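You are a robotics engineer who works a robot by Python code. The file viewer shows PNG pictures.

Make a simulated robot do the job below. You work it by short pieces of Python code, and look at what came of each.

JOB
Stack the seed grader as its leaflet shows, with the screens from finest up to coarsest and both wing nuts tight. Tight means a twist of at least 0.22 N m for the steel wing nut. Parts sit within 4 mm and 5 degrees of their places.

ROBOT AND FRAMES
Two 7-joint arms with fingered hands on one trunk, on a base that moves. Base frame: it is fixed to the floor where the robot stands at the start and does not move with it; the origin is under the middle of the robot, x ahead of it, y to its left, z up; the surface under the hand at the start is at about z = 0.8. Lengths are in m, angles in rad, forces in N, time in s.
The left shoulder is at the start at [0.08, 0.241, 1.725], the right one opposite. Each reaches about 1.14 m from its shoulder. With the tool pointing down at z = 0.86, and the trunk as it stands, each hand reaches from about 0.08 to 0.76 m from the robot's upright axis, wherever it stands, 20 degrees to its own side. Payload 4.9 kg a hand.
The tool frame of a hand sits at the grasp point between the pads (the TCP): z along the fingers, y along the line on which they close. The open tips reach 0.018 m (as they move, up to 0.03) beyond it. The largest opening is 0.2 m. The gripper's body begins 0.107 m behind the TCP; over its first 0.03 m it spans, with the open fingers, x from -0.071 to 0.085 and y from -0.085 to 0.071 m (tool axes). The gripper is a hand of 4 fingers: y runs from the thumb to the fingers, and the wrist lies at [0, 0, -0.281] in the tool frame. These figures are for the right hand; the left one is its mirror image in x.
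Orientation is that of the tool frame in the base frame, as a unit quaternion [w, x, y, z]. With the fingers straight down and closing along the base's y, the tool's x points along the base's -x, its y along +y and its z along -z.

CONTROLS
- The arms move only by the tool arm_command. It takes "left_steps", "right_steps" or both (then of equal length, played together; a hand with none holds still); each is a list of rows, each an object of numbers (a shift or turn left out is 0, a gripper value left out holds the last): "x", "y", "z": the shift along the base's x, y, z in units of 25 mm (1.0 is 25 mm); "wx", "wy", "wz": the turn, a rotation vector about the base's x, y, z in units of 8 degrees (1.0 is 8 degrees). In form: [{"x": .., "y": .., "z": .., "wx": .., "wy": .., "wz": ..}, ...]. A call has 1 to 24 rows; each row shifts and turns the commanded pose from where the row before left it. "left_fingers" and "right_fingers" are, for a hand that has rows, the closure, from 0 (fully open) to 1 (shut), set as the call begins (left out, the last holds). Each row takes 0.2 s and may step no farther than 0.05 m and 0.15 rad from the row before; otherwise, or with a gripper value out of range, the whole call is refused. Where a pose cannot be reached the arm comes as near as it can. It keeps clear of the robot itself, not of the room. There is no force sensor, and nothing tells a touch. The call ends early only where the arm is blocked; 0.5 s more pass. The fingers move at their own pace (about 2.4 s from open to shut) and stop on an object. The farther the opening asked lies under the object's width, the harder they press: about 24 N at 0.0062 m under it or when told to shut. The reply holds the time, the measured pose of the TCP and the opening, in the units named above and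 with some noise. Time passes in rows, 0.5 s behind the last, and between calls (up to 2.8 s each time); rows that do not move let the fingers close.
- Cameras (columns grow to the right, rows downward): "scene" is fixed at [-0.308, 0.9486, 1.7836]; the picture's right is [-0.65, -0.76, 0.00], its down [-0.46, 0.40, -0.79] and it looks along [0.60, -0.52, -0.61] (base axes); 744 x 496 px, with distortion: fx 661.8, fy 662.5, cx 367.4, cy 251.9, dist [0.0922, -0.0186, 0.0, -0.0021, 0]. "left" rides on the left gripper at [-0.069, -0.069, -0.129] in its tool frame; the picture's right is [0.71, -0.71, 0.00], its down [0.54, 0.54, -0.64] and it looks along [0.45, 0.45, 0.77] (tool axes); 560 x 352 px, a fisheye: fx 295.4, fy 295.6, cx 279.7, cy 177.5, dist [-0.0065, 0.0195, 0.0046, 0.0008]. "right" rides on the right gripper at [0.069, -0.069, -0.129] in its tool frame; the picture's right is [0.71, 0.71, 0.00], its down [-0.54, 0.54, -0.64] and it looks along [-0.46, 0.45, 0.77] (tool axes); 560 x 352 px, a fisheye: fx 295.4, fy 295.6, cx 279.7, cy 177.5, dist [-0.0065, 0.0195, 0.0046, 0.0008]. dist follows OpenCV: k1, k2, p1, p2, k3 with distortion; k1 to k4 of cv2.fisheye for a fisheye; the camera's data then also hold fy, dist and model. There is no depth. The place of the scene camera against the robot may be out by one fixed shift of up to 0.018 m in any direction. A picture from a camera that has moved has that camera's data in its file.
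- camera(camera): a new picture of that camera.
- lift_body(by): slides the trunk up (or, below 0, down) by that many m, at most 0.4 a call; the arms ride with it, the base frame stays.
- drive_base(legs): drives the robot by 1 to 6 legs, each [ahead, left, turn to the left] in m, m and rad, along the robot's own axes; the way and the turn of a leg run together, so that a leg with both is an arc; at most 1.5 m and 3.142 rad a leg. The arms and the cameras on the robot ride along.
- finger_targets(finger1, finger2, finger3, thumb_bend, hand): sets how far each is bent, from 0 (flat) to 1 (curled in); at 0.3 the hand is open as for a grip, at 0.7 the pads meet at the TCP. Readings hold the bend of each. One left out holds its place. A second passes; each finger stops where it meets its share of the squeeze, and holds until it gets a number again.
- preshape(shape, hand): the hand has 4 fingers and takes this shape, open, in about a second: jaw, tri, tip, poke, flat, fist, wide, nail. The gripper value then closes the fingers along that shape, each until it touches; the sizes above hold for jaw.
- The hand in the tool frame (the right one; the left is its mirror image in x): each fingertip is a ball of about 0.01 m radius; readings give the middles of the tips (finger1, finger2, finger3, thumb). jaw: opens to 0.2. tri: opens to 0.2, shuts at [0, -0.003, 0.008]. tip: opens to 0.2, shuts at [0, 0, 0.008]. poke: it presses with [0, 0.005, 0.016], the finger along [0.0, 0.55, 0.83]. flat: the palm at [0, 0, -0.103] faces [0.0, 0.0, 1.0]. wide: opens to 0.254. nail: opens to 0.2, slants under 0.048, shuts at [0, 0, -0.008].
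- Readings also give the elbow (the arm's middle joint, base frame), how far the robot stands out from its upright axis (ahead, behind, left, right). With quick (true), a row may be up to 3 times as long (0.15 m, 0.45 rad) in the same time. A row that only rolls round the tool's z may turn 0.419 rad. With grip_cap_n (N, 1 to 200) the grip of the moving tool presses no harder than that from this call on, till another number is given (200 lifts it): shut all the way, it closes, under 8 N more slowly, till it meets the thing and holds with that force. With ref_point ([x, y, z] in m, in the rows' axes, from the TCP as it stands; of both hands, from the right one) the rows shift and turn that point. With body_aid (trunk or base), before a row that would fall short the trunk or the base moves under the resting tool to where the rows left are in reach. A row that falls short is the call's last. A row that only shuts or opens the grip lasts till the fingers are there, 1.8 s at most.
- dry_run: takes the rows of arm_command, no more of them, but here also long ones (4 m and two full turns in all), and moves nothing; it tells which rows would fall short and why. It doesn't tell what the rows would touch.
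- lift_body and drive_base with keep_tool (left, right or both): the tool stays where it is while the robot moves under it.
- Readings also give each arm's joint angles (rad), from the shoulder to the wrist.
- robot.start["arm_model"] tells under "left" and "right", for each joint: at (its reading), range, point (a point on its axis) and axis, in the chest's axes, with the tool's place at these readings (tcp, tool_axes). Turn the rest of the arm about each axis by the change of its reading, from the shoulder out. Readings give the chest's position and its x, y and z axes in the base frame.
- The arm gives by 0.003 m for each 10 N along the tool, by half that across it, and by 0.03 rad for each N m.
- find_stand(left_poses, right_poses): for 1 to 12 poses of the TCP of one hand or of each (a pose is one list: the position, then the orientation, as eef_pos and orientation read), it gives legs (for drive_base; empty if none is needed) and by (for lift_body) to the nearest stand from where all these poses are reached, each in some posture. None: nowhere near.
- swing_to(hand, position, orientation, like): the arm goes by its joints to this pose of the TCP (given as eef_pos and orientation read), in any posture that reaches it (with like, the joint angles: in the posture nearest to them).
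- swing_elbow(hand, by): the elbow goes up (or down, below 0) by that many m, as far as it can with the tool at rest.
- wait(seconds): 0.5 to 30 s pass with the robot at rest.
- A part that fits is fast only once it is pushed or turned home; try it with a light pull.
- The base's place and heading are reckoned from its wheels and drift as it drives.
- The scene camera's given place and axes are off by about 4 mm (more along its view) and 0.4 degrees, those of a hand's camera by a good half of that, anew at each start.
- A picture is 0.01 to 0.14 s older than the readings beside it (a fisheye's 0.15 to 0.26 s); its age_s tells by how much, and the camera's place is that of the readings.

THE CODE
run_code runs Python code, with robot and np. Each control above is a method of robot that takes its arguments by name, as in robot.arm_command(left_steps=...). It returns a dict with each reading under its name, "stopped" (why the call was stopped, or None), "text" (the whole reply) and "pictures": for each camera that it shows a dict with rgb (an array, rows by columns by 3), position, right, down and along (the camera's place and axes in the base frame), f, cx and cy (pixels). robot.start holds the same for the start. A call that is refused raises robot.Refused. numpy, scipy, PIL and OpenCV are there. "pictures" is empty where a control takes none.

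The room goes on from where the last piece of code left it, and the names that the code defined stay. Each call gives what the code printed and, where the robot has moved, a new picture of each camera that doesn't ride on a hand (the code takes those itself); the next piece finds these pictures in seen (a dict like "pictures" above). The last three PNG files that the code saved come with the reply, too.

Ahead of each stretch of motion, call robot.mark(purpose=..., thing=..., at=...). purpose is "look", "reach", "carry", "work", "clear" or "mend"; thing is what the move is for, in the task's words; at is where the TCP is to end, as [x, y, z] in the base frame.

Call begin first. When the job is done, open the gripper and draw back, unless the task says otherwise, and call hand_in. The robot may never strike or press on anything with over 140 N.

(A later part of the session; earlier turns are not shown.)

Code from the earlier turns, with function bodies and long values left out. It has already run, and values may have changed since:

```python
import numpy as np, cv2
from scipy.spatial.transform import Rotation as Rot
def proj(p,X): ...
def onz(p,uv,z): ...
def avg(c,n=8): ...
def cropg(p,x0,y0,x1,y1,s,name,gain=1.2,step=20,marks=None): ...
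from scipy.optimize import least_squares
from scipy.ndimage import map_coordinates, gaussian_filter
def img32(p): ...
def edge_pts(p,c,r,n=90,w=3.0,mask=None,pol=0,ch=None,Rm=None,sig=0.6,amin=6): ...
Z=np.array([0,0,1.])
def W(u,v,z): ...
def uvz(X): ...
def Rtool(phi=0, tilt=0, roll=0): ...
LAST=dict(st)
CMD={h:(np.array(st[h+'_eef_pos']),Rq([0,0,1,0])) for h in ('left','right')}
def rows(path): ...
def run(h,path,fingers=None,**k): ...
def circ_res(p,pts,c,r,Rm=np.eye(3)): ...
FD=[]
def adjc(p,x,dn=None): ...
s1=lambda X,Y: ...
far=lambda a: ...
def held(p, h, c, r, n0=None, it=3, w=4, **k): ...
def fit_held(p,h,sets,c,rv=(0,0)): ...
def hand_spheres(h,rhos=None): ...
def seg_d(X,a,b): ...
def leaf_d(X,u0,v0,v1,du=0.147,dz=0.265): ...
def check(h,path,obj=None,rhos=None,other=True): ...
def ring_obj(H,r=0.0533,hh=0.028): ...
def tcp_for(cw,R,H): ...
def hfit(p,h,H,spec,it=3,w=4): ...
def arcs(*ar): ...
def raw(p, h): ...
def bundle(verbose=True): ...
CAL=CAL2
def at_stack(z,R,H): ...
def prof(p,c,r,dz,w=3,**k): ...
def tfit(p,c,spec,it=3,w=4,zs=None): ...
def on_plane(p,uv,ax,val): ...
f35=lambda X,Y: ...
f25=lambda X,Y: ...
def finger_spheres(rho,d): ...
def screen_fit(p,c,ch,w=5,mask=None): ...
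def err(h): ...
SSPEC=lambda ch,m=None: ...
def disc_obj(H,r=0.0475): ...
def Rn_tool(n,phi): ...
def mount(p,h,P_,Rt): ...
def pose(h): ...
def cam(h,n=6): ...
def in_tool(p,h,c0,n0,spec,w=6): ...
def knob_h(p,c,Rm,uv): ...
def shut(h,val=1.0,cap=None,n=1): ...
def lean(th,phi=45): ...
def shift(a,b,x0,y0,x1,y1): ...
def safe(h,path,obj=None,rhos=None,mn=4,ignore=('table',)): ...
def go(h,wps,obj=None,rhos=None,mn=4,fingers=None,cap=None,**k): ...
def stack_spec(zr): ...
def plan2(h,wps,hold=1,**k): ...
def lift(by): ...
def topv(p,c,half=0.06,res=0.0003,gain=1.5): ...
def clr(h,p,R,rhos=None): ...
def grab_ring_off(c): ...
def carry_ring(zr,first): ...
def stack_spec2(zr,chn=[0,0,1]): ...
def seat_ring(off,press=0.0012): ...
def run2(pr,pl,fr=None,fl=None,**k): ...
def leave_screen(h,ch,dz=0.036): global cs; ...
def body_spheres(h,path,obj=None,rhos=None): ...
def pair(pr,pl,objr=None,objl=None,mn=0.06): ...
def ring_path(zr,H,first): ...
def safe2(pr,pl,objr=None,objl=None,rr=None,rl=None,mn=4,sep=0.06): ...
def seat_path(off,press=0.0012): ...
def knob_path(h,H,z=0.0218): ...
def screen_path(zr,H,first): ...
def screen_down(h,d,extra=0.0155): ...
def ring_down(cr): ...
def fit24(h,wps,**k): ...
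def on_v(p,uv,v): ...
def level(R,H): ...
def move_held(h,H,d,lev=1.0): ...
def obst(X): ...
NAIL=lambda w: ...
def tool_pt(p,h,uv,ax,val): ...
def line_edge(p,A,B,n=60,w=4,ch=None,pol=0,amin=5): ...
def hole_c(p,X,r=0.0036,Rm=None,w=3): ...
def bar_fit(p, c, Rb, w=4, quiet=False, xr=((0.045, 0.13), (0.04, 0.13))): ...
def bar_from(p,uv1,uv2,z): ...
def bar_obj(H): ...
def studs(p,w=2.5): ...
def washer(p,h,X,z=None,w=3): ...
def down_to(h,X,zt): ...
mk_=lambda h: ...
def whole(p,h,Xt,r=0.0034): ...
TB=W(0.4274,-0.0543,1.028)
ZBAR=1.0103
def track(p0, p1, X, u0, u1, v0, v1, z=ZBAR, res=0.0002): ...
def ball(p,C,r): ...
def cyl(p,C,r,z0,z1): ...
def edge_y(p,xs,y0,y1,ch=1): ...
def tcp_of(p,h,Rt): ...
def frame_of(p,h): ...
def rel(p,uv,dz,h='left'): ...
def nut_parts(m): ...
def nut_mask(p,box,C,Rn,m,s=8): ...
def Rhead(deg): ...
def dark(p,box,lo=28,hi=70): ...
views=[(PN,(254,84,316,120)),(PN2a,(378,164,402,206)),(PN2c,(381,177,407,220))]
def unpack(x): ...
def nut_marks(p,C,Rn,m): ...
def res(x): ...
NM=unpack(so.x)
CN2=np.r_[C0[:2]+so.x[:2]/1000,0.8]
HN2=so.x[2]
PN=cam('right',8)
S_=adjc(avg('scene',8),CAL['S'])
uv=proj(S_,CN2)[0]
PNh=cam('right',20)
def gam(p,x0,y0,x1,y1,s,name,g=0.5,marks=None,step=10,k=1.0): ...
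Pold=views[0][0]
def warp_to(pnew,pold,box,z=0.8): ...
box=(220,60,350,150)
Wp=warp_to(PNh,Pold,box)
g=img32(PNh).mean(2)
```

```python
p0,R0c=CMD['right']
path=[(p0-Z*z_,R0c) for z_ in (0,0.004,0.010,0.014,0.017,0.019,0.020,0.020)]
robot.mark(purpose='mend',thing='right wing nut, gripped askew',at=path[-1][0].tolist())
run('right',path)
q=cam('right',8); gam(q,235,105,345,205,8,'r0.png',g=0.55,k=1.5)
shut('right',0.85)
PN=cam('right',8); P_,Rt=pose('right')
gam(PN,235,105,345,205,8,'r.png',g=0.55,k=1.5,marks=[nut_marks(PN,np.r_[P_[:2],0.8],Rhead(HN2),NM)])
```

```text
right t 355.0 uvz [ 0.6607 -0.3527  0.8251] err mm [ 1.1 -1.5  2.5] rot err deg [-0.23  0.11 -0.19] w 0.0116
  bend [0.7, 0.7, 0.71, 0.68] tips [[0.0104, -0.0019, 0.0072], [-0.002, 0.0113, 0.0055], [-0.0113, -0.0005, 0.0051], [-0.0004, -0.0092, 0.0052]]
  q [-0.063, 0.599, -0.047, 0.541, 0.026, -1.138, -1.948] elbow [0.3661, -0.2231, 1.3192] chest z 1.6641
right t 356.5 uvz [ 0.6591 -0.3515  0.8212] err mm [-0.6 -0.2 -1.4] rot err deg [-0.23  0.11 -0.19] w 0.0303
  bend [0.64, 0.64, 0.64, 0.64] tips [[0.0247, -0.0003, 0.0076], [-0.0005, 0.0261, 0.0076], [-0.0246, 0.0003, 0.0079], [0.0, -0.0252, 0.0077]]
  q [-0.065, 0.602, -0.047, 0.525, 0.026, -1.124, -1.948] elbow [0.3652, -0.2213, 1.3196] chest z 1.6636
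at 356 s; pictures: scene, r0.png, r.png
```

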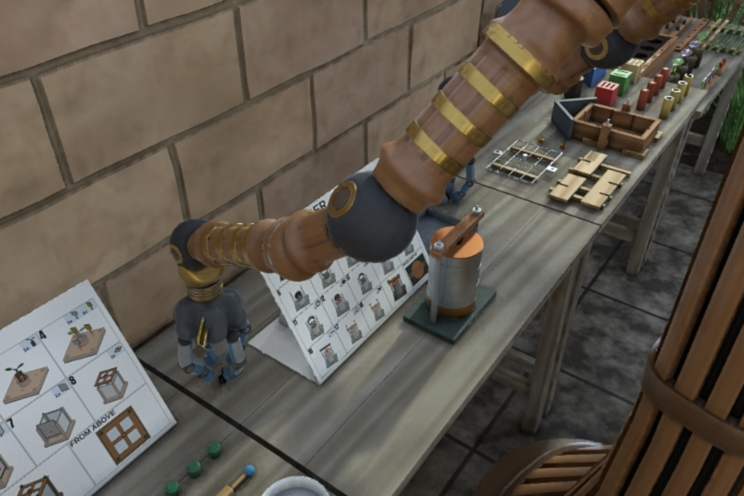

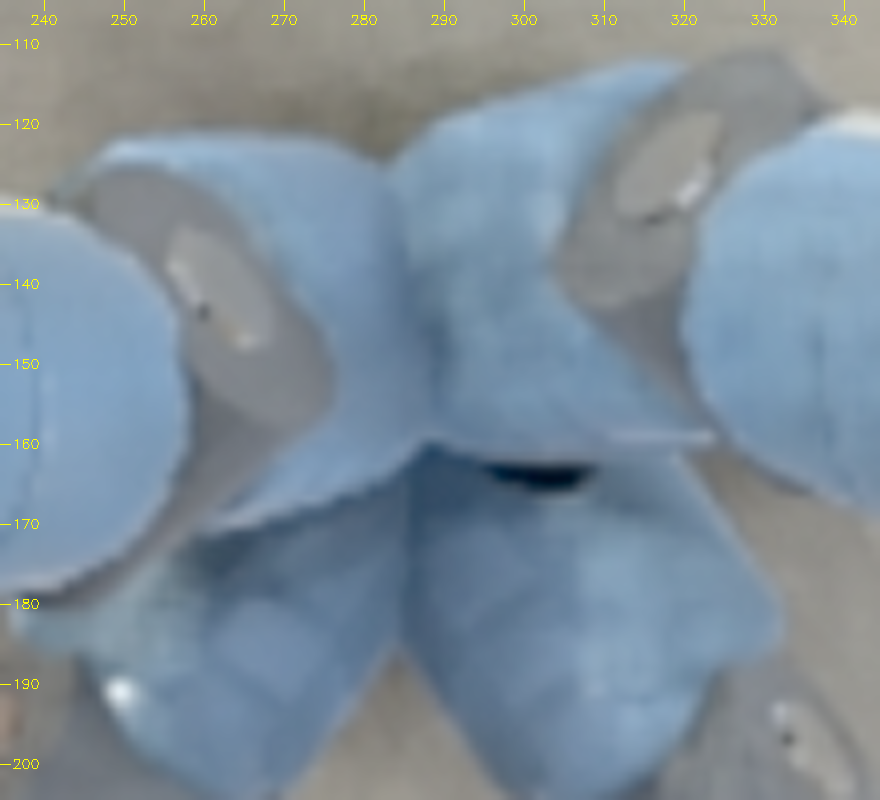

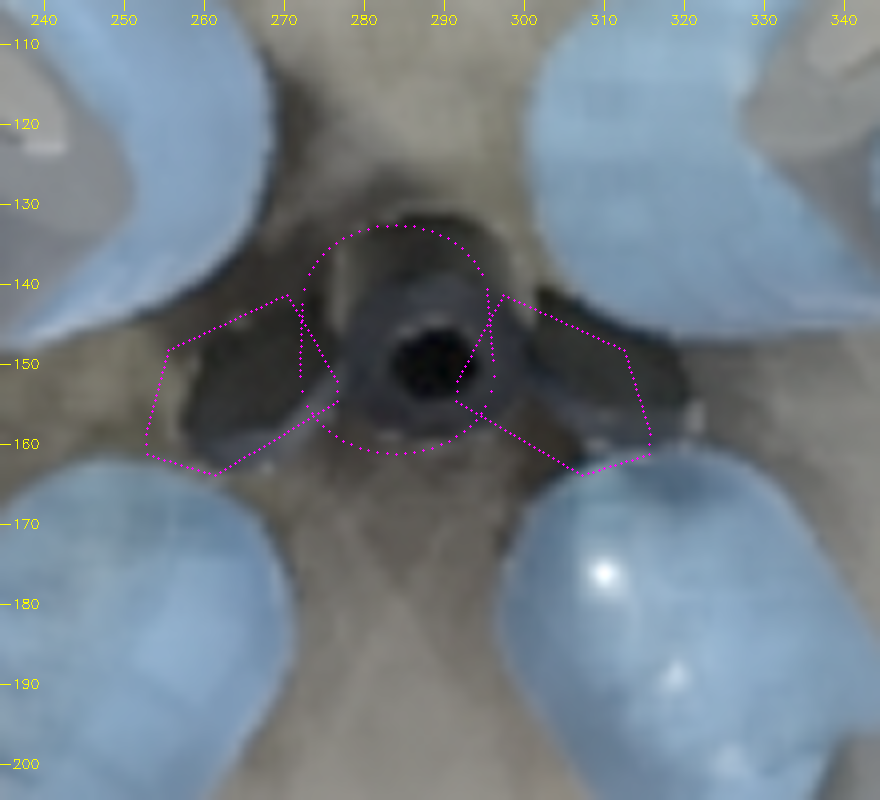

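```python
Xn=onz(PN,[288.8,149.3],0.809); P_,Rt=pose('right'); print(uvz(Xn),uvz(P_),((Xn-P_)@Rt).round(4))
a,b=onz(PN,[262,163],0.818),onz(PN,[315,160.5],0.818); dd=uvz(a-b); HN2=np.degrees(np.arctan2(dd[1],dd[0])); print(HN2)
d=(Xn-P_)*[1,1,0]; c0,Rc_=CMD['right']
Rg=Rtool(HN2+135) if abs(HN2+31.5)<5 else Rc_
path=[(c0,Rc_),(c0+0.6*d,Rg),(c0+d-Z*0.0008,Rg),(c0+d-Z*0.0022,Rg),(c0+d-Z*0.0032,Rg),(c0+d-Z*0.0034,Rg)]
robot.mark(purpose='reach',thing='right wing nut',at=path[-1][0].tolist())
run('right',path)
PN=cam('right',8); P_,Rt=pose('right')
gam(PN,235,105,345,205,8,'r.png',g=0.55,k=1.5,marks=[nut_marks(PN,np.r_[P_[:2],0.8],Rhead(HN2),NM)])
```

```text
[ 0.6574306  -0.35146542  0.809     ] [ 0.66035749 -0.35184042  0.82162233] [0.0027 0.0011 0.0126]
-28.14190285621252
right t 357.9 uvz [ 0.6581 -0.3533  0.8196] err mm [ 1.4 -2.4  0.4] rot err deg [-0.23  0.11  0.12] w 0.0304
  bend [0.64, 0.64, 0.64, 0.64] tips [[0.0247, -0.0003, 0.0076], [-0.0005, 0.0261, 0.0076], [-0.0242, -0.0005, 0.0078], [0.0, -0.0252, 0.0077]]
  q [-0.059, 0.604, -0.056, 0.515, 0.031, -1.117, -2.009] elbow [0.3676, -0.2215, 1.3224] chest z 1.6642
at 358 s; pictures: scene, r.png
```

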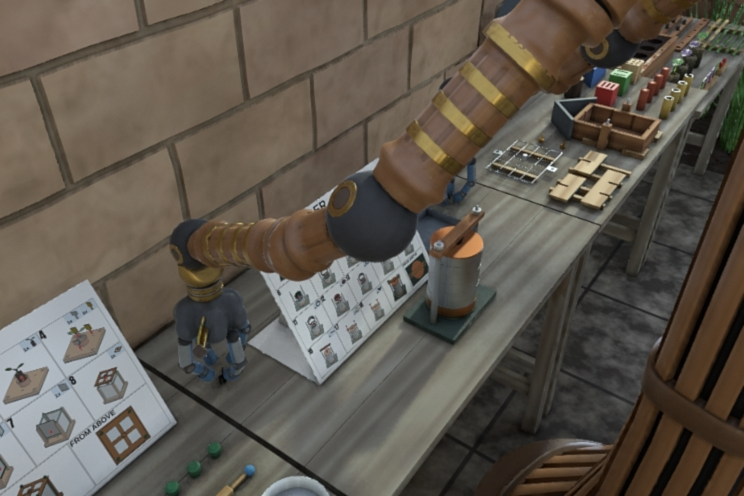

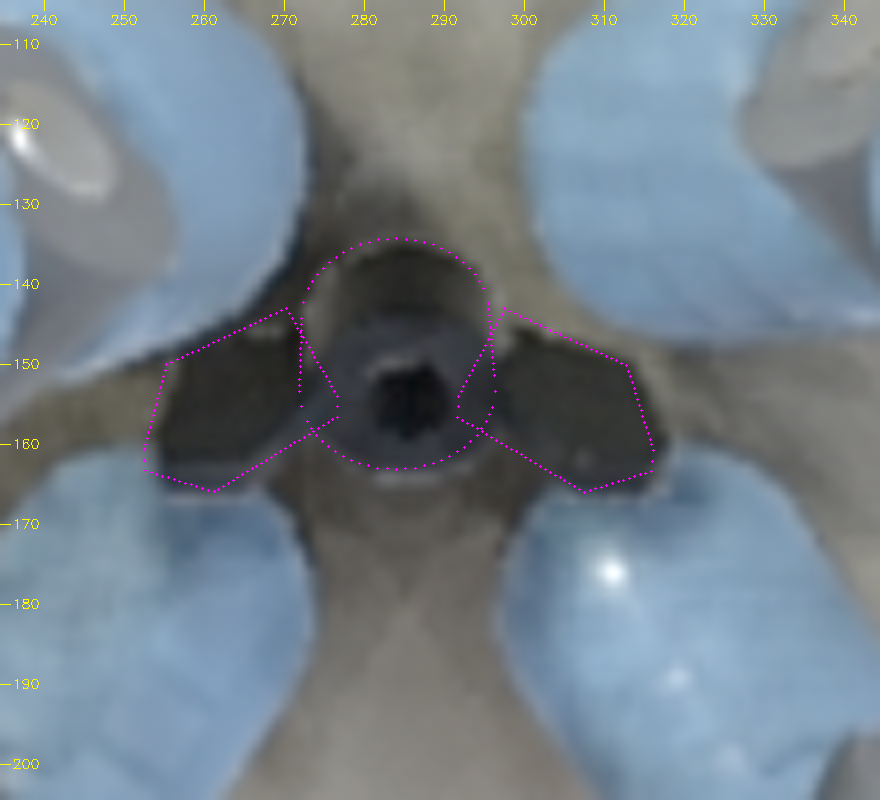

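```python
c0,Rc_=CMD['right']
path=[(c0,Rc_),(c0-Z*0.0009,Rc_),(c0-Z*0.0009,Rc_),(c0-Z*0.0009,Rc_),(c0-Z*0.0009,Rc_)]
run('right',path,fingers=1.0,grip_cap_n=3)
PNh=cam('right',8); P_,Rt=pose('right')
gam(PNh,235,105,345,205,8,'r.png',g=0.55,k=1.5,marks=[nut_marks(PNh,np.r_[P_[:2],0.8],Rhead(HN2),NM)])
```

```text
right t 359.2 uvz [ 0.6589 -0.3528  0.8196] err mm [ 2.1 -1.9  1.3] rot err deg [-0.11 -0.    0.12] w 0.0115
  bend [0.68, 0.67, 0.68, 0.68] tips [[0.0149, -0.0003, 0.0077], [-0.0003, 0.0165, 0.0078], [-0.0153, -0.0001, 0.0085], [-0.0001, -0.0142, 0.0086]]
  q [-0.059, 0.599, -0.056, 0.525, 0.033, -1.119, -2.012] elbow [0.3675, -0.22, 1.3159] chest z 1.6642
at 359 s; pictures: scene, r.png
```

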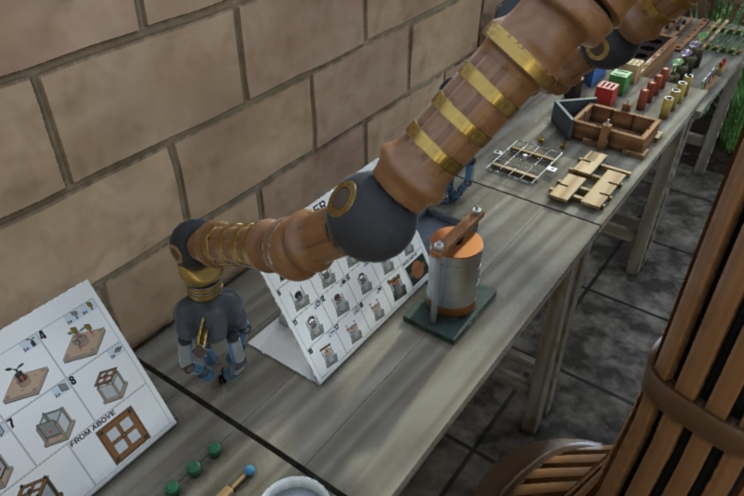

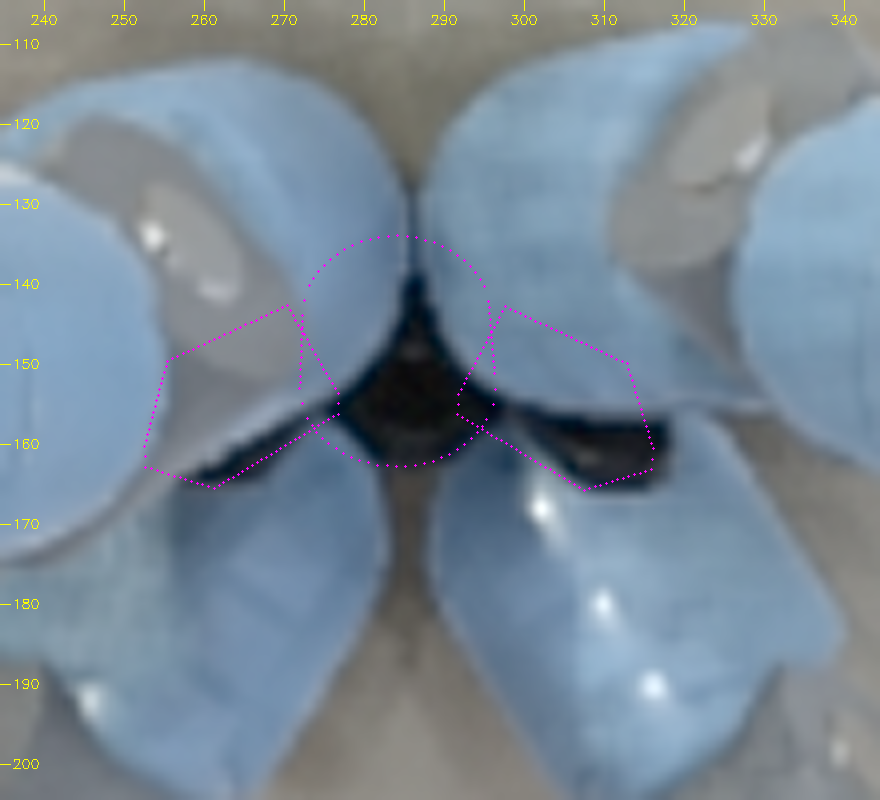

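```python
p0,R0c=CMD['right']
NZ={'right':pose('right')[0][2]-0.8}; print(NZ)
path=[(p0+Z*z_,R0c) for z_ in (0,0.003,0.010,0.017,0.02,0.02)]
robot.mark(purpose='carry',thing='right wing nut',at=(TB+Z*0.031).tolist())
run('right',path)
q=cam('right',6); P_,Rt=pose('right')
gam(q,235,105,345,205,8,'r0.png',g=0.55,k=1.5,marks=[nut_marks(q,P_-Z*NZ['right'],Rhead(HN2),NM)])
R180=Rtool(180)
pr=fit24('right',[(W(0.65,-0.352,0.90),None),(W(0.50,-0.27,1.05),Rtool(150)),(W(0.43,-0.12,1.062),Rtool(175)),(W(0.4245,-0.0525,1.061),R180)],hold=2)
safe('right',pr,rhos=[0.016]*4)
```

```text
{'right': np.float64(0.020048270667428647)}
right t 360.3 uvz [ 0.6574 -0.3517  0.8367] err mm [ 0.6 -0.8 -1.6] rot err deg [-0.11 -0.    0.12] w 0.0122
  bend [0.68, 0.67, 0.68, 0.68] tips [[0.0149, -0.0003, 0.0077], [-0.0003, 0.0165, 0.0078], [-0.016, -0.0002, 0.0074], [-0.0001, -0.0142, 0.0086]]
  q [-0.054, 0.543, -0.058, 0.674, 0.031, -1.211, -2.009] elbow [0.3449, -0.2241, 1.3033] chest z 1.6646
clear: {'hand-postB': (16, 15), 'hand-table': (25, 1)} rows 18 q4 min 0.74 q6 -1.98..-1.25 q7 -2.74..-2.01
at 360 s; pictures: scene, r0.png
```

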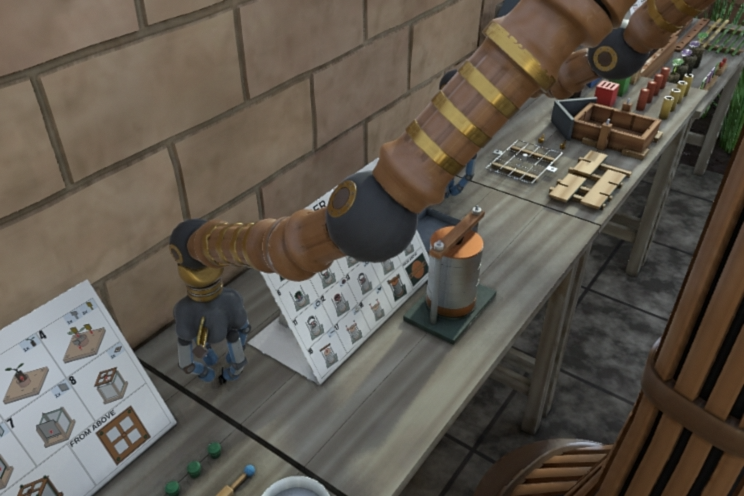

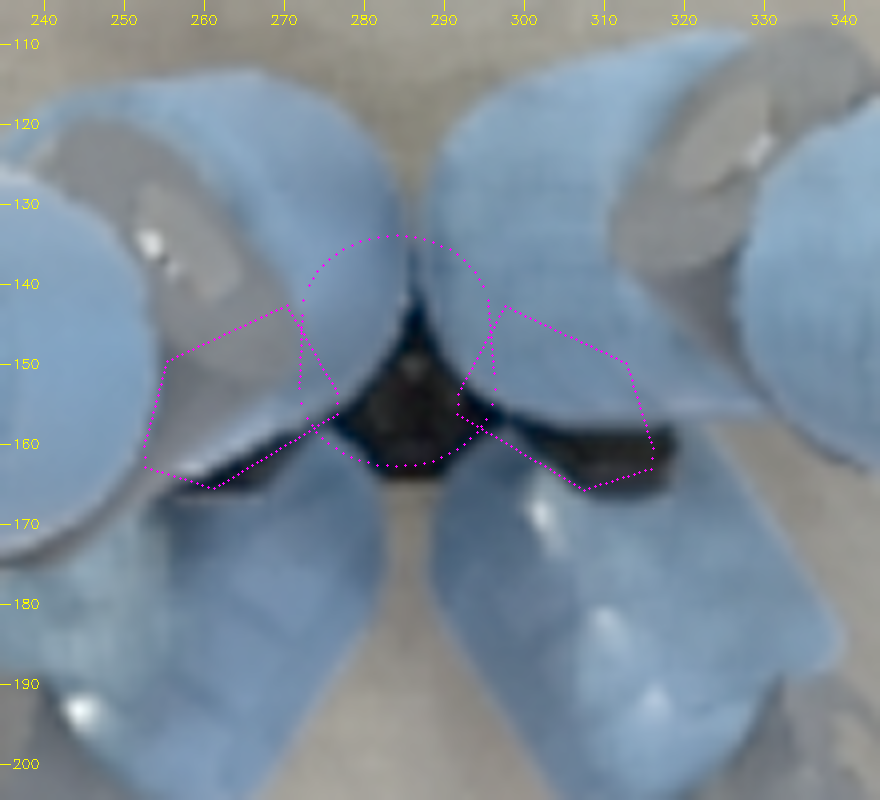

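```python
run('right',pr)
PB_1=cam('right',10); P_,Rt=pose('right')
def wash_marks(p,C,z0=ZBAR,z1=ZBAR+0.008): return cyl(p,C,0.009,z0,z1)
gam(PB_1,235,75,345,185,8,'r.png',g=0.7,k=1.2,marks=[wash_marks(PB_1,TB),(cyl(PB_1,TB,0.003,1.018,1.028),(0,255,0))])
cropg(PB_1,0,0,560,352,2,'full.png',gain=1.1,step=0)
```

```text
right t 365.0 uvz [ 0.427  -0.0541  1.0572] err mm [ 2.5 -1.6 -3.8] rot err deg [0.18 0.14 0.25] w 0.012
  bend [0.68, 0.68, 0.68, 0.68] tips [[0.0149, -0.0003, 0.0077], [-0.0006, 0.0165, 0.0079], [-0.0168, 0.0, 0.0083], [-0.0001, -0.0142, 0.0086]]
  q [-0.297, 0.019, -0.394, 1.951, 0.014, -1.965, -2.681] elbow [0.123, -0.2114, 1.2181] chest z 1.6649
at 365 s; pictures: scene, r.png, full.png
```

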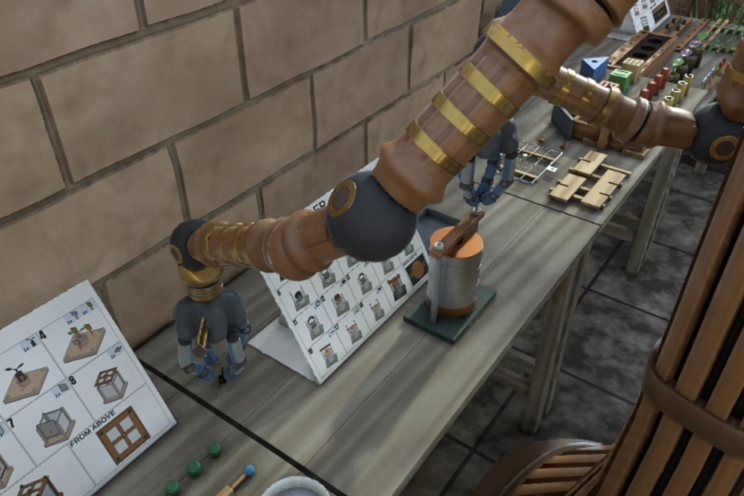

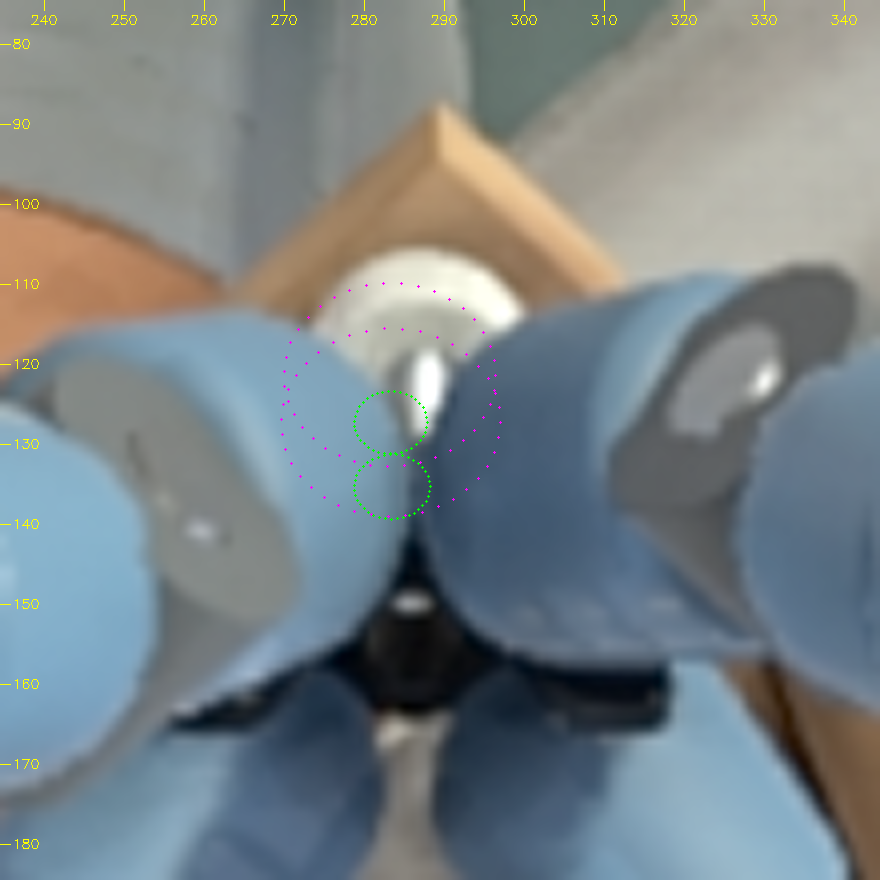

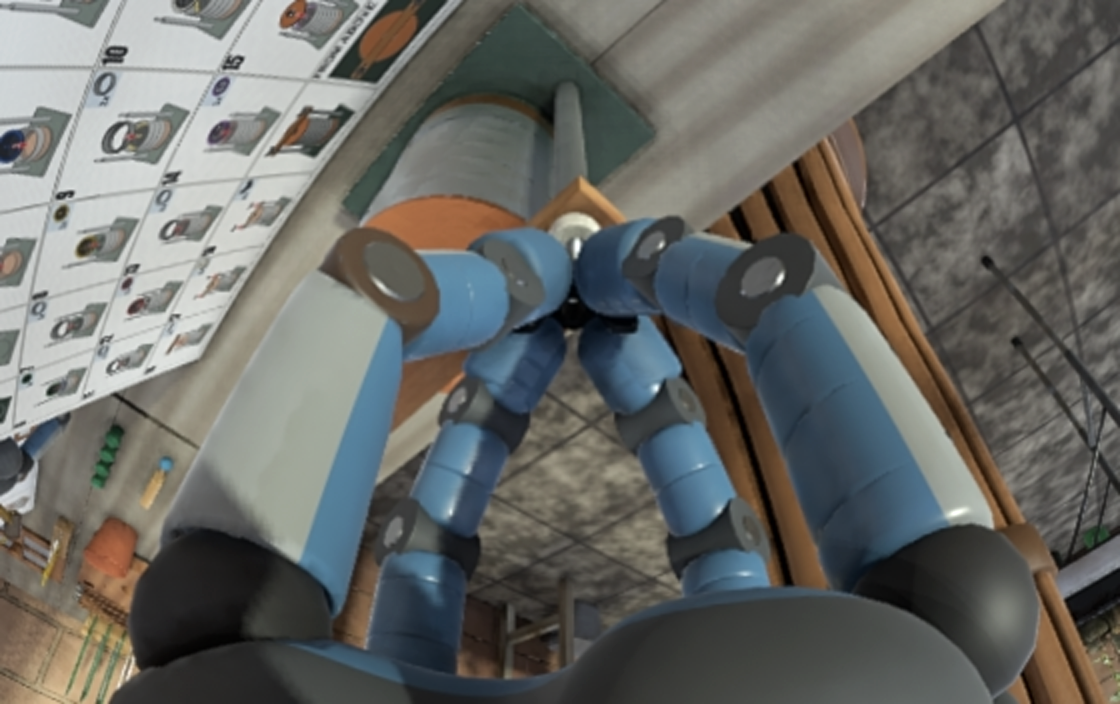

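```python
def arc_y(p,xs,y0,y1,pol):
    g=gaussian_filter(img32(p)[:,:,2],0.5); out=[]
    for x in xs:
        c=g[y0:y1,x]; d=pol*np.diff(c); i=int(np.argmax(d)); lo=max(i-1,0); hi=min(i+2,len(d)); w_=np.clip(d[lo:hi],0,None); out.append([x,y0+0.5+(w_*np.arange(lo,hi)).sum()/w_.sum()])
    return np.array(out)
def wfit(p,pts,X0):
    X0=np.r_[X0[:2],ZBAR]
    so=least_squares(lambda x:circ_res(p,pts,np.r_[x,ZBAR],0.009),X0[:2],x_scale=.001,loss='cauchy',f_scale=.3); return np.r_[so.x,ZBAR],np.abs(so.fun).mean()
pts=arc_y(PB_1,range(276,298),102,113,1); print(pts[::3].round(1).tolist())
Xw,e=wfit(PB_1,pts,onz(PB_1,[286.3,117],ZBAR)); P_,Rt=pose('right'); print(uvz(Xw),e,uvz(P_),((Xw-P_)@Rt).round(4))
NZ['right']=0.0192
Xn=onz(PB_1,[286.1,155.3],P_[2]-NZ['right']+0.0095); NT={'right':(Xn-P_)@Rt}; print(NT)
gam(PB_1,255,80,320,145,13,'r.png',g=0.9,k=1.0,marks=[wash_marks(PB_1,Xw),(cyl(PB_1,Xw,0.003,1.0183,1.028),(0,255,0)),(pts,(255,0,0))])
```

```text
[[276.0, 111.0], [279.0, 108.4], [282.0, 106.8], [285.0, 105.8], [288.0, 105.7], [291.0, 106.6], [294.0, 107.7], [297.0, 109.7]]
[ 0.42775287 -0.05815133  1.0103    ] 0.16335325552418606 [ 0.42752215 -0.05465118  1.0581106 ] [ 0.0037 -0.0003  0.0478]
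{'right': array([5.64723440e-05, 1.49947022e-03, 9.70353154e-03])}
at 365 s; pictures: r.png
```

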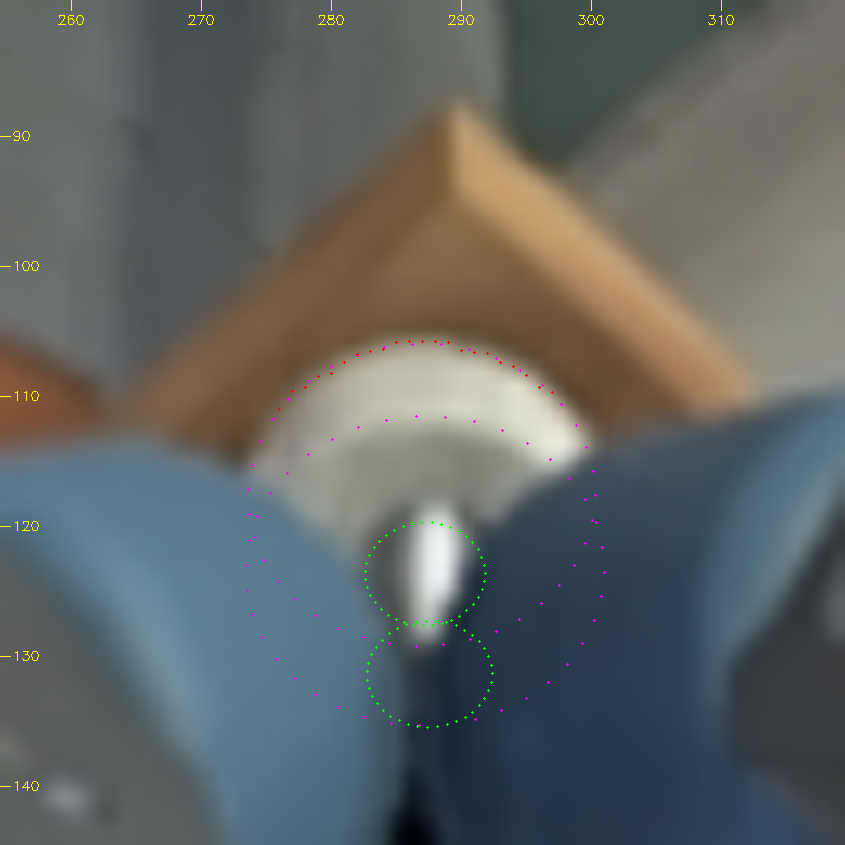

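```python
P_,Rt=pose('right'); dt_=((Xw-P_)@Rt-NT['right'])*[1,1,0]; dt_+=np.array([-1,1,0])/2**.5*0.0004; d=Rt@dt_; d[2]=0; print(uvz(d))
c0,Rc_=CMD['right']
path=[(c0+d*f-Z*z_,Rc_) for f,z_ in ((0,0),(0.5,0),(0.95,0.001),(1,0.003),(1,0.006),(1,0.008),(1,0.0087),(1,0.0088))]
run('right',path)
PB_2=cam('right',10); P_,Rt=pose('right')
pts=arc_y(PB_2,range(279,295),108,120,1)
Xw,e=wfit(PB_2,pts,onz(PB_2,[286.3,126],ZBAR)); print(uvz(Xw),e,uvz(P_),((Xw-P_)@Rt).round(4),NT)
gam(PB_2,245,90,330,175,10,'r.png',g=0.8,k=1.0,marks=[wash_marks(PB_2,Xw),(cyl(PB_2,P_+Rt@NT['right'],0.003,1.0183,1.028),(0,255,0)),(pts,(255,0,0))])
```

```text
[ 0.00156294 -0.00333096  0.        ]
right t 366.6 uvz [ 0.4271 -0.0573  1.0496] err mm [ 1.1 -1.5 -2.6] rot err deg [0.18 0.14 0.25] w 0.012
  bend [0.68, 0.68, 0.68, 0.68] tips [[0.0149, -0.0003, 0.0077], [-0.0006, 0.0165, 0.0079], [-0.0168, 0.0, 0.0083], [-0.0001, -0.0142, 0.0086]]
  q [-0.293, 0.01, -0.391, 1.939, 0.009, -1.944, -2.691] elbow [0.1179, -0.2134, 1.2149] chest z 1.6649
[ 0.42666306 -0.05742075  1.0103    ] 0.21300912579421744 [ 0.42697434 -0.05741897  1.05029732] [0.0002 0.0002 0.04  ] {'right': array([5.64723440e-05, 1.49947022e-03, 9.70353154e-03])}
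at 367 s; pictures: scene, r.png
```

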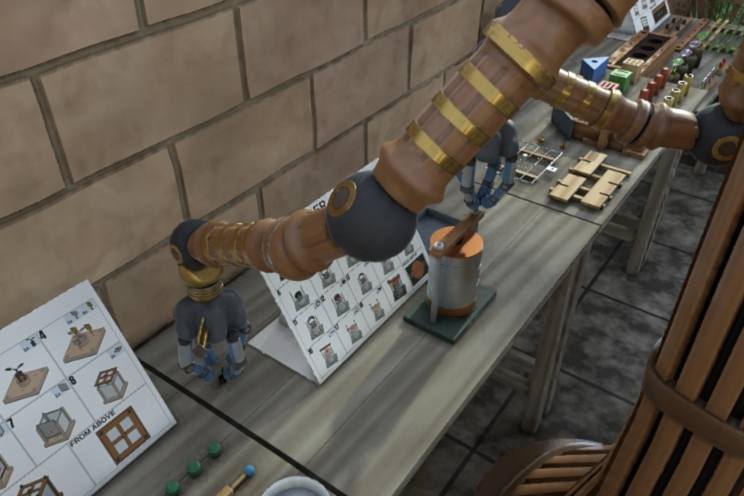

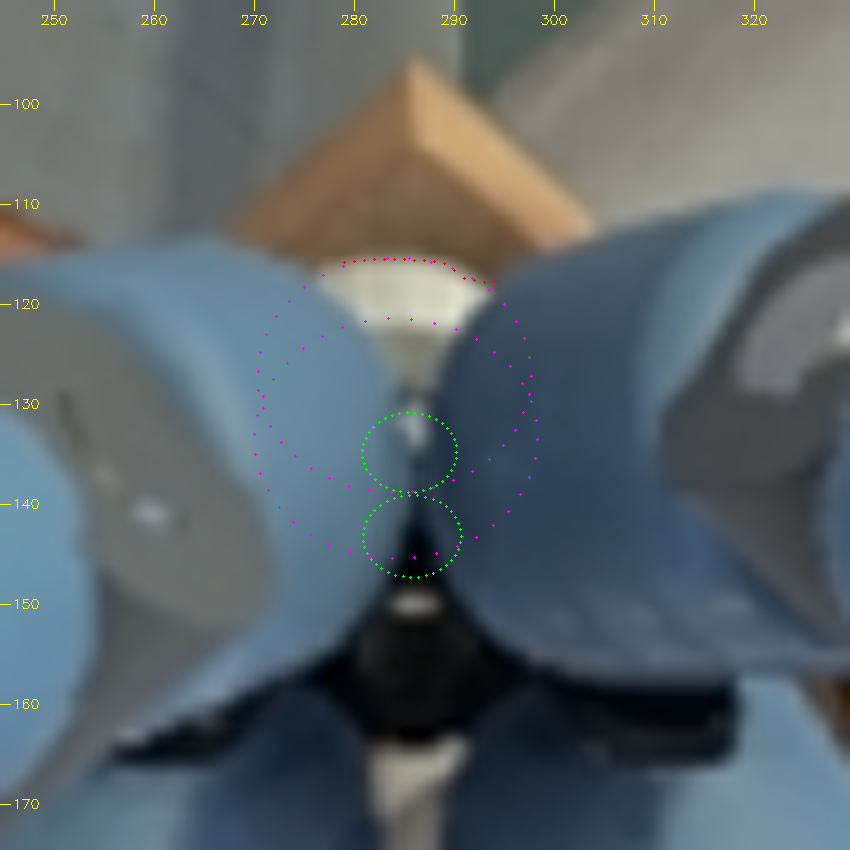

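```python
d=Rt@np.array([-0.0004,-0.0013,0]); d[2]=0
c0,Rc_=CMD['right']
path=[(c0+d*f-Z*z_,Rc_) for f,z_ in ((0,0),(0.8,-0.0003),(1,0.0005),(1,0.0018),(1,0.003),(1,0.004),(1,0.0046),(1,0.0047))]
run('right',path)
PB_3=cam('right',10); P_,Rt=pose('right')
gam(PB_3,245,90,330,175,10,'r.png',g=0.8,k=1.0,marks=[(cyl(PB_3,P_+Rt@NT['right'],0.009,ZBAR,1.0183),(0,255,0))])
print(shift(PB_2,PB_3,298,157,322,170),shift(PB_2,PB_3,279,146,293,168),shift(PB_2,PB_3,262,125,282,150))
```

```text
right t 368.1 uvz [ 0.428  -0.057   1.0461] err mm [ 0.7 -1.6 -1.4] rot err deg [0.18 0.14 0.25] w 0.0126
  bend [0.68, 0.68, 0.68, 0.68] tips [[0.0149, -0.0003, 0.0077], [0.0001, 0.0155, 0.0068], [-0.016, -0.0011, 0.0077], [-0.0001, -0.0147, 0.0084]]
  q [-0.293, 0.012, -0.391, 1.927, 0.01, -1.934, -2.691] elbow [0.1152, -0.2134, 1.2146] chest z 1.6649
(np.float64(-0.75), np.float64(0.38), 0.99) (np.float64(-0.62), np.float64(0.75), 0.95) (np.float64(-0.25), np.float64(-0.25), 1.0)
at 368 s; pictures: scene, r.png
```

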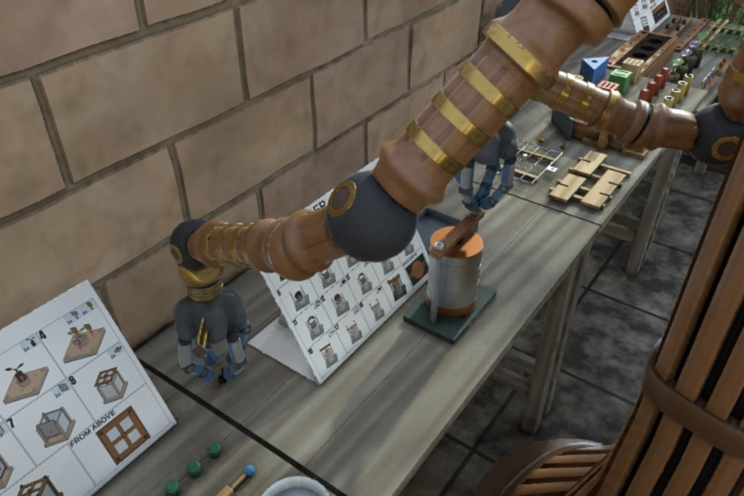

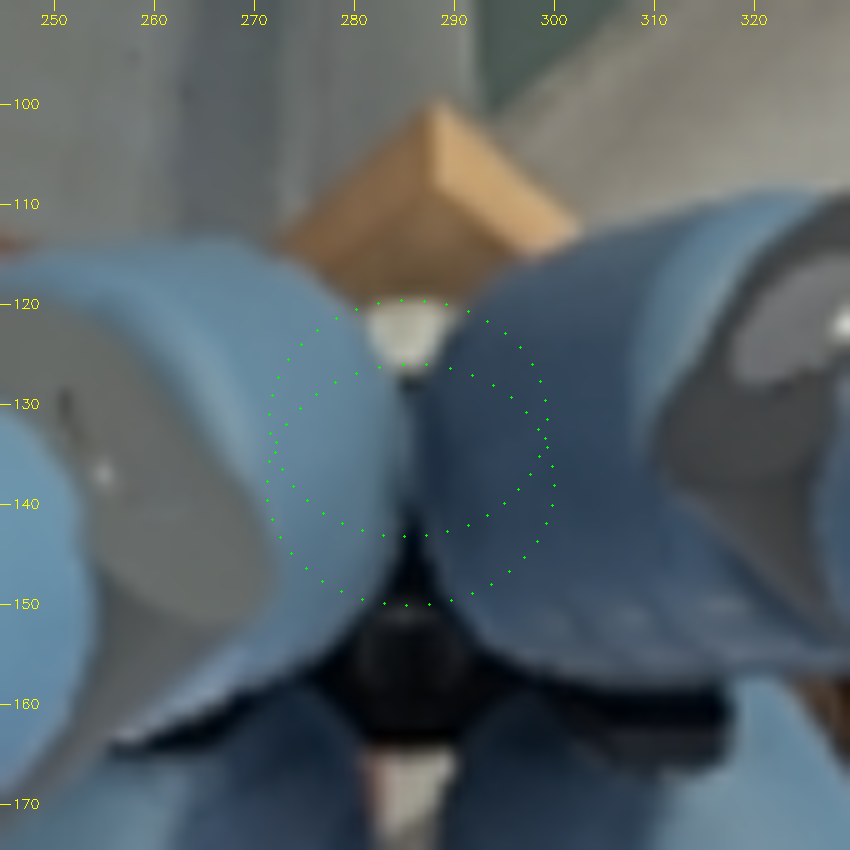

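```python
def roll_path(h,deg,dz=0,off=(0,0,0),w=0.36,acc=2,hold=1,shiftxy=None):
    p0,R0_=CMD[h]; A=np.radians(deg); n=1
    prof=lambda n:np.minimum(1,np.minimum(np.arange(1,n+1),np.arange(n,0,-1))/acc)
    while prof(n).sum()*w<abs(A): n+=1
    t=np.r_[0,np.cumsum(prof(n))/prof(n).sum()]; t=np.r_[t,[1]*hold]; off=np.array(off,float); C=p0+R0_@off; out=[]
    for f in t:
        R_=Rot.from_rotvec(-Z*A*f).as_matrix()@R0_
        out.append((C-R_@off+Z*dz*f+(0 if shiftxy is None else shiftxy*f),R_))
    return out
path=roll_path('right',315,dz=-0.0012,off=(-0.0005,0.0007,0),w=0.3); print(len(path))
r_=robot.dry_run(right_steps=rows(path)); print(r_['text'][:200])
check('right',path,None,[0.016]*4)
```

```text
22
every row is in reach
right fingertips at the last pose, as now bent (base frame): [[0.443, 0.037, 1.036], [0.422, 0.031, 1.037], [0.417, 0.054, 1.036], [0.438, 0.058, 1.036]]
clear: {'hand-postB': (7, 10)} rows 21 q4 min 1.93 q6 -1.94..-1.94 q7 -2.61..2.81
at 368 s; pictures: scene
```

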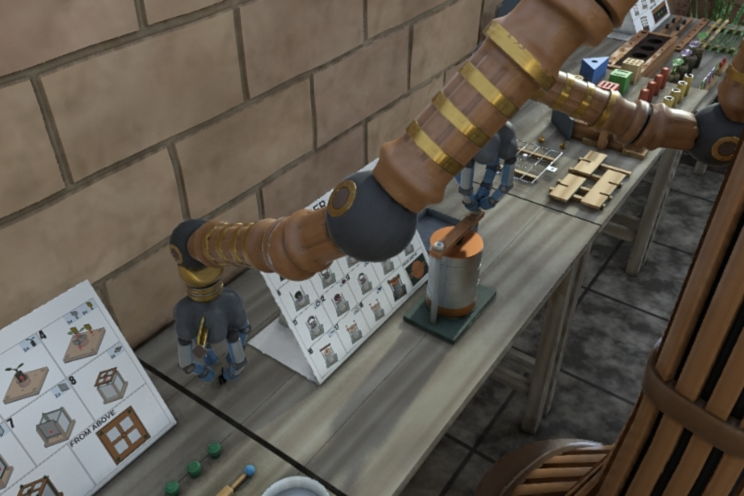

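```python
robot.mark(purpose='work',thing='right wing nut',at=path[-1][0].tolist())
try: run('right',path)
except robot.Refused as e: print('refused',e)
PB_4=cam('right',10); P_,Rt=pose('right')
gam(PB_4,245,90,330,175,10,'r.png',g=0.8,k=1.0,marks=[(cyl(PB_4,P_+Rt@NT['right'],0.009,ZBAR,1.0183),(0,255,0))])
print(shift(PB_3,PB_4,298,157,322,170),shift(PB_3,PB_4,279,146,293,168),shift(PB_3,PB_4,262,125,282,150))
```

```text
right t 372.5 uvz [ 0.4272 -0.0555  1.043 ] err mm [-0.3 -0.7 -3.3] rot err deg [-0.14  0.21  0.02] w 0.0119
  bend [0.69, 0.68, 0.68, 0.68] tips [[0.013, 0.0002, 0.0065], [-0.0001, 0.0147, 0.0064], [-0.0158, 0.0007, 0.0079], [0.0001, -0.0128, 0.0065]]
  q [-0.361, 0.016, -0.328, 1.918, 0.005, -1.936, 2.813] elbow [0.1162, -0.2097, 1.2198] chest z 1.6647
(np.float64(-4.0), np.float64(0.75), 0.83) (np.float64(1.38), np.float64(2.38), 0.4) (np.float64(1.88), np.float64(-4.0), 0.6)
at 373 s; pictures: scene, r.png
```

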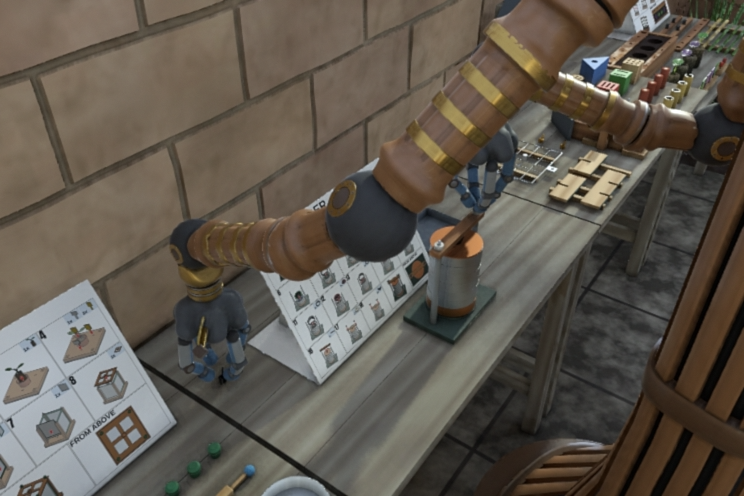

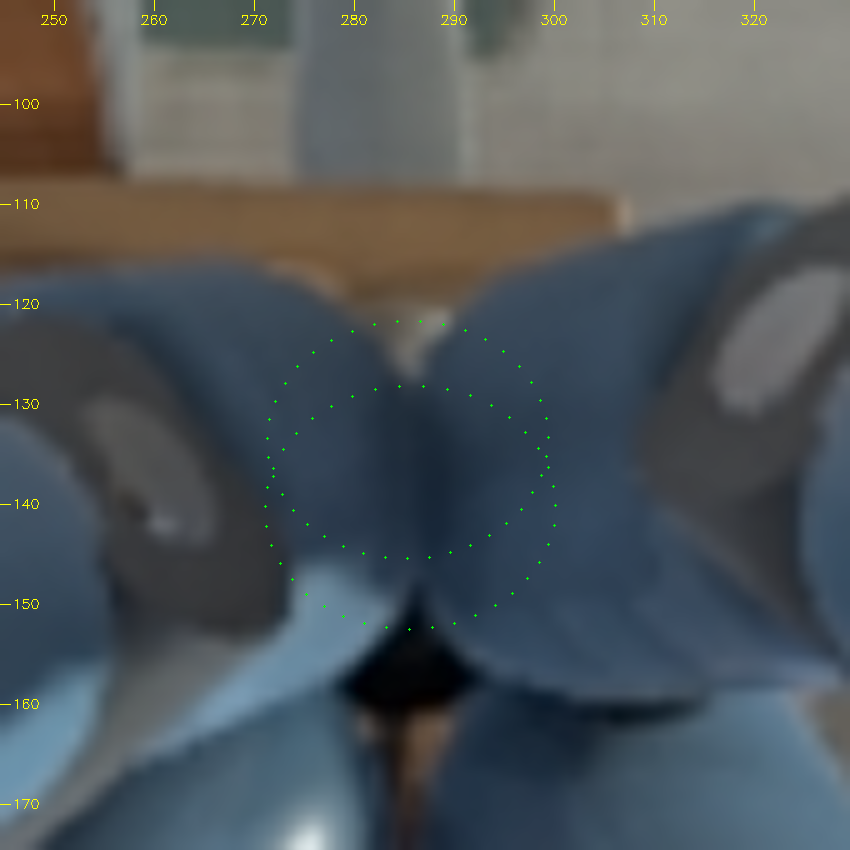

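```python
shut('right',0.75)
PB_5=cam('right',10); P_,Rt=pose('right')
gam(PB_5,245,90,330,175,10,'r.png',g=0.7,k=1.2)
```

```text
right t 373.9 uvz [ 0.4291 -0.0551  1.0447] err mm [ 1.6 -0.4 -1.6] rot err deg [ 0.04 -0.16  0.02] w 0.05
  bend [0.6, 0.6, 0.6, 0.6] tips [[0.0337, 0.0001, 0.0082], [0.0002, 0.035, 0.0083], [-0.0352, 0.0, 0.0086], [-0.0004, -0.0354, 0.007]]
  q [-0.36, 0.012, -0.326, 1.923, 0.005, -1.929, 2.81] elbow [0.1166, -0.2119, 1.2195] chest z 1.6636
at 374 s; pictures: scene, r.png
```

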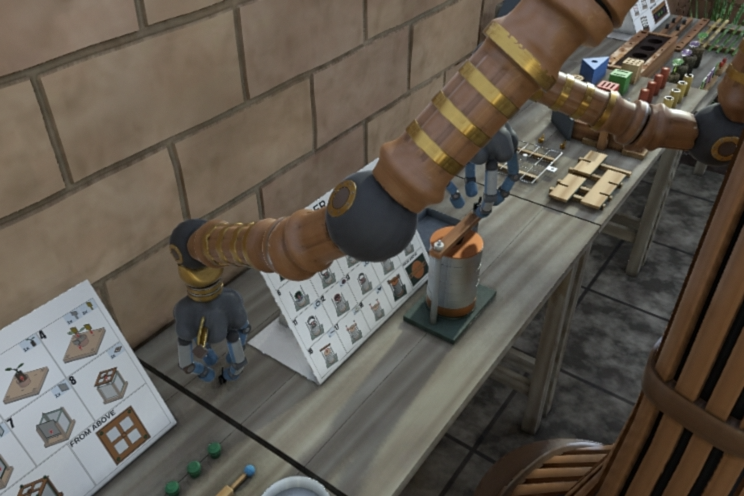

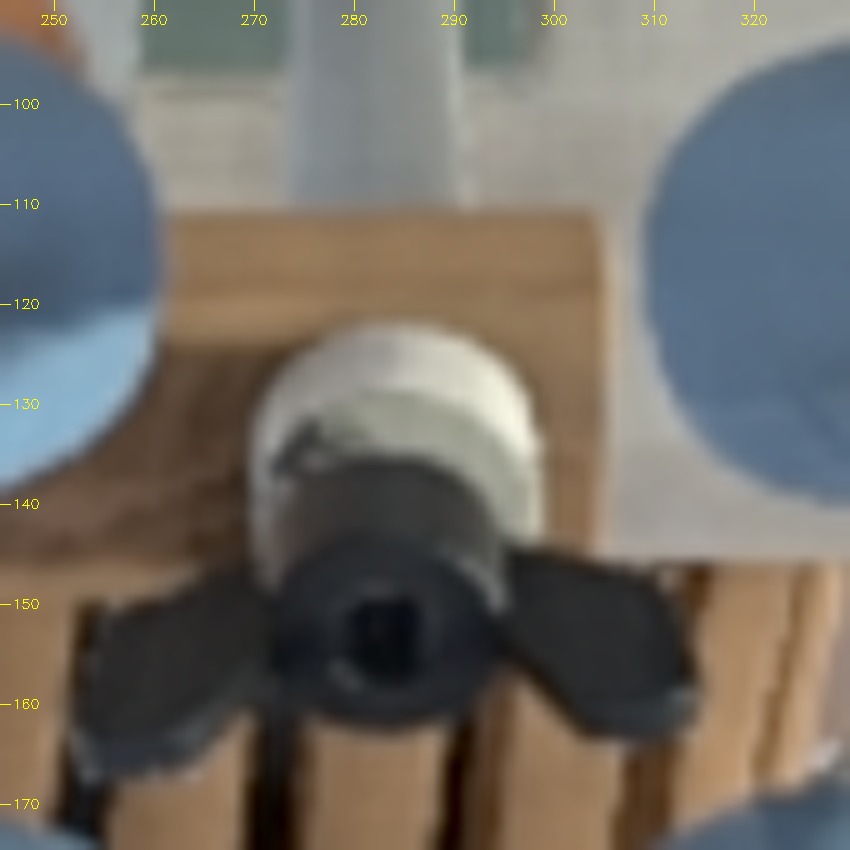

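```python
NM2=dict(rb=0.0068,hb=0.009,t=0.0026,w=np.array([[0.006,0.002],[0.0162,0.009],[0.0178,0.0165],[0.012,0.0175],[0.006,0.009]]))
def look_nut(p,h,head0,gap0,name='r.png',ax=None):
    P_,Rt=frame_of(p,h)
    X=np.r_[(P_+Rt@np.array([0.0005,0.0005,0]))[:2],ZBAR] if ax is None else np.r_[ax[:2],ZBAR]
    dv=p['position']-X; a0=np.arctan2(dv[1],dv[0])
    for i in range(3):
        pts=edge_pts(p,X,0.009,n=72,w=4 if i==0 else 1.5,ch=[0,0,1],pol=-1,amin=5,mask=lambda a:np.cos(a-a0)>0.15)
        X,e=wfit(p,pts,X)
    uv=proj(p,np.r_[X[:2],1.03])[0]; box=(int(uv[0])-36,int(uv[1])-22,int(uv[0])+37,int(uv[1])+22)
    x0,y0,x1,y1=box; g=img32(p)[y0:y1,x0:x1]
    print('washer',uvz(X).round(4),'in tool',((X-P_)@Rt).round(4),len(pts),round(e,2)); return X,pts
Xw,pts=look_nut(PB_5,'right',0,0)
for zz in np.arange(1.030,1.038,0.001): print(round(zz,3),proj(PB_5,np.r_[Xw[:2],zz]).round(1))
a,b=onz(PB_5,[258,165],1.042),onz(PB_5,[308.5,161.5],1.042); dd=uvz(a-b); hd=np.degrees(np.arctan2(dd[1],dd[0])); print(hd)
gam(PB_5,245,90,330,175,10,'r.png',g=0.7,k=1.2,marks=[wash_marks(PB_5,Xw),(nut_marks(PB_5,np.r_[Xw[:2],1.0245],Rhead(hd),NM2),(0,255,0))])
S1=adjc(avg('scene',8),CAL['S']); cropg(S1,395,190,505,350,6,'s.png',gain=1.4,step=20)
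```

```text
washer [ 0.4275 -0.056   1.0103] in tool [-0.0014  0.0018  0.0349] 33 0.11
1.03 [[284.4 151.6]]
1.031 [[284.5 152.5]]
1.032 [[284.5 153.5]]
1.033 [[284.5 154.5]]
1.034 [[284.5 155.5]]
1.035 [[284.5 156.5]]
1.036 [[284.6 157.5]]
1.037 [[284.6 158.5]]
1.038 [[284.6 159.6]]
95.076547818658
at 374 s; pictures: r.png, s.png
```

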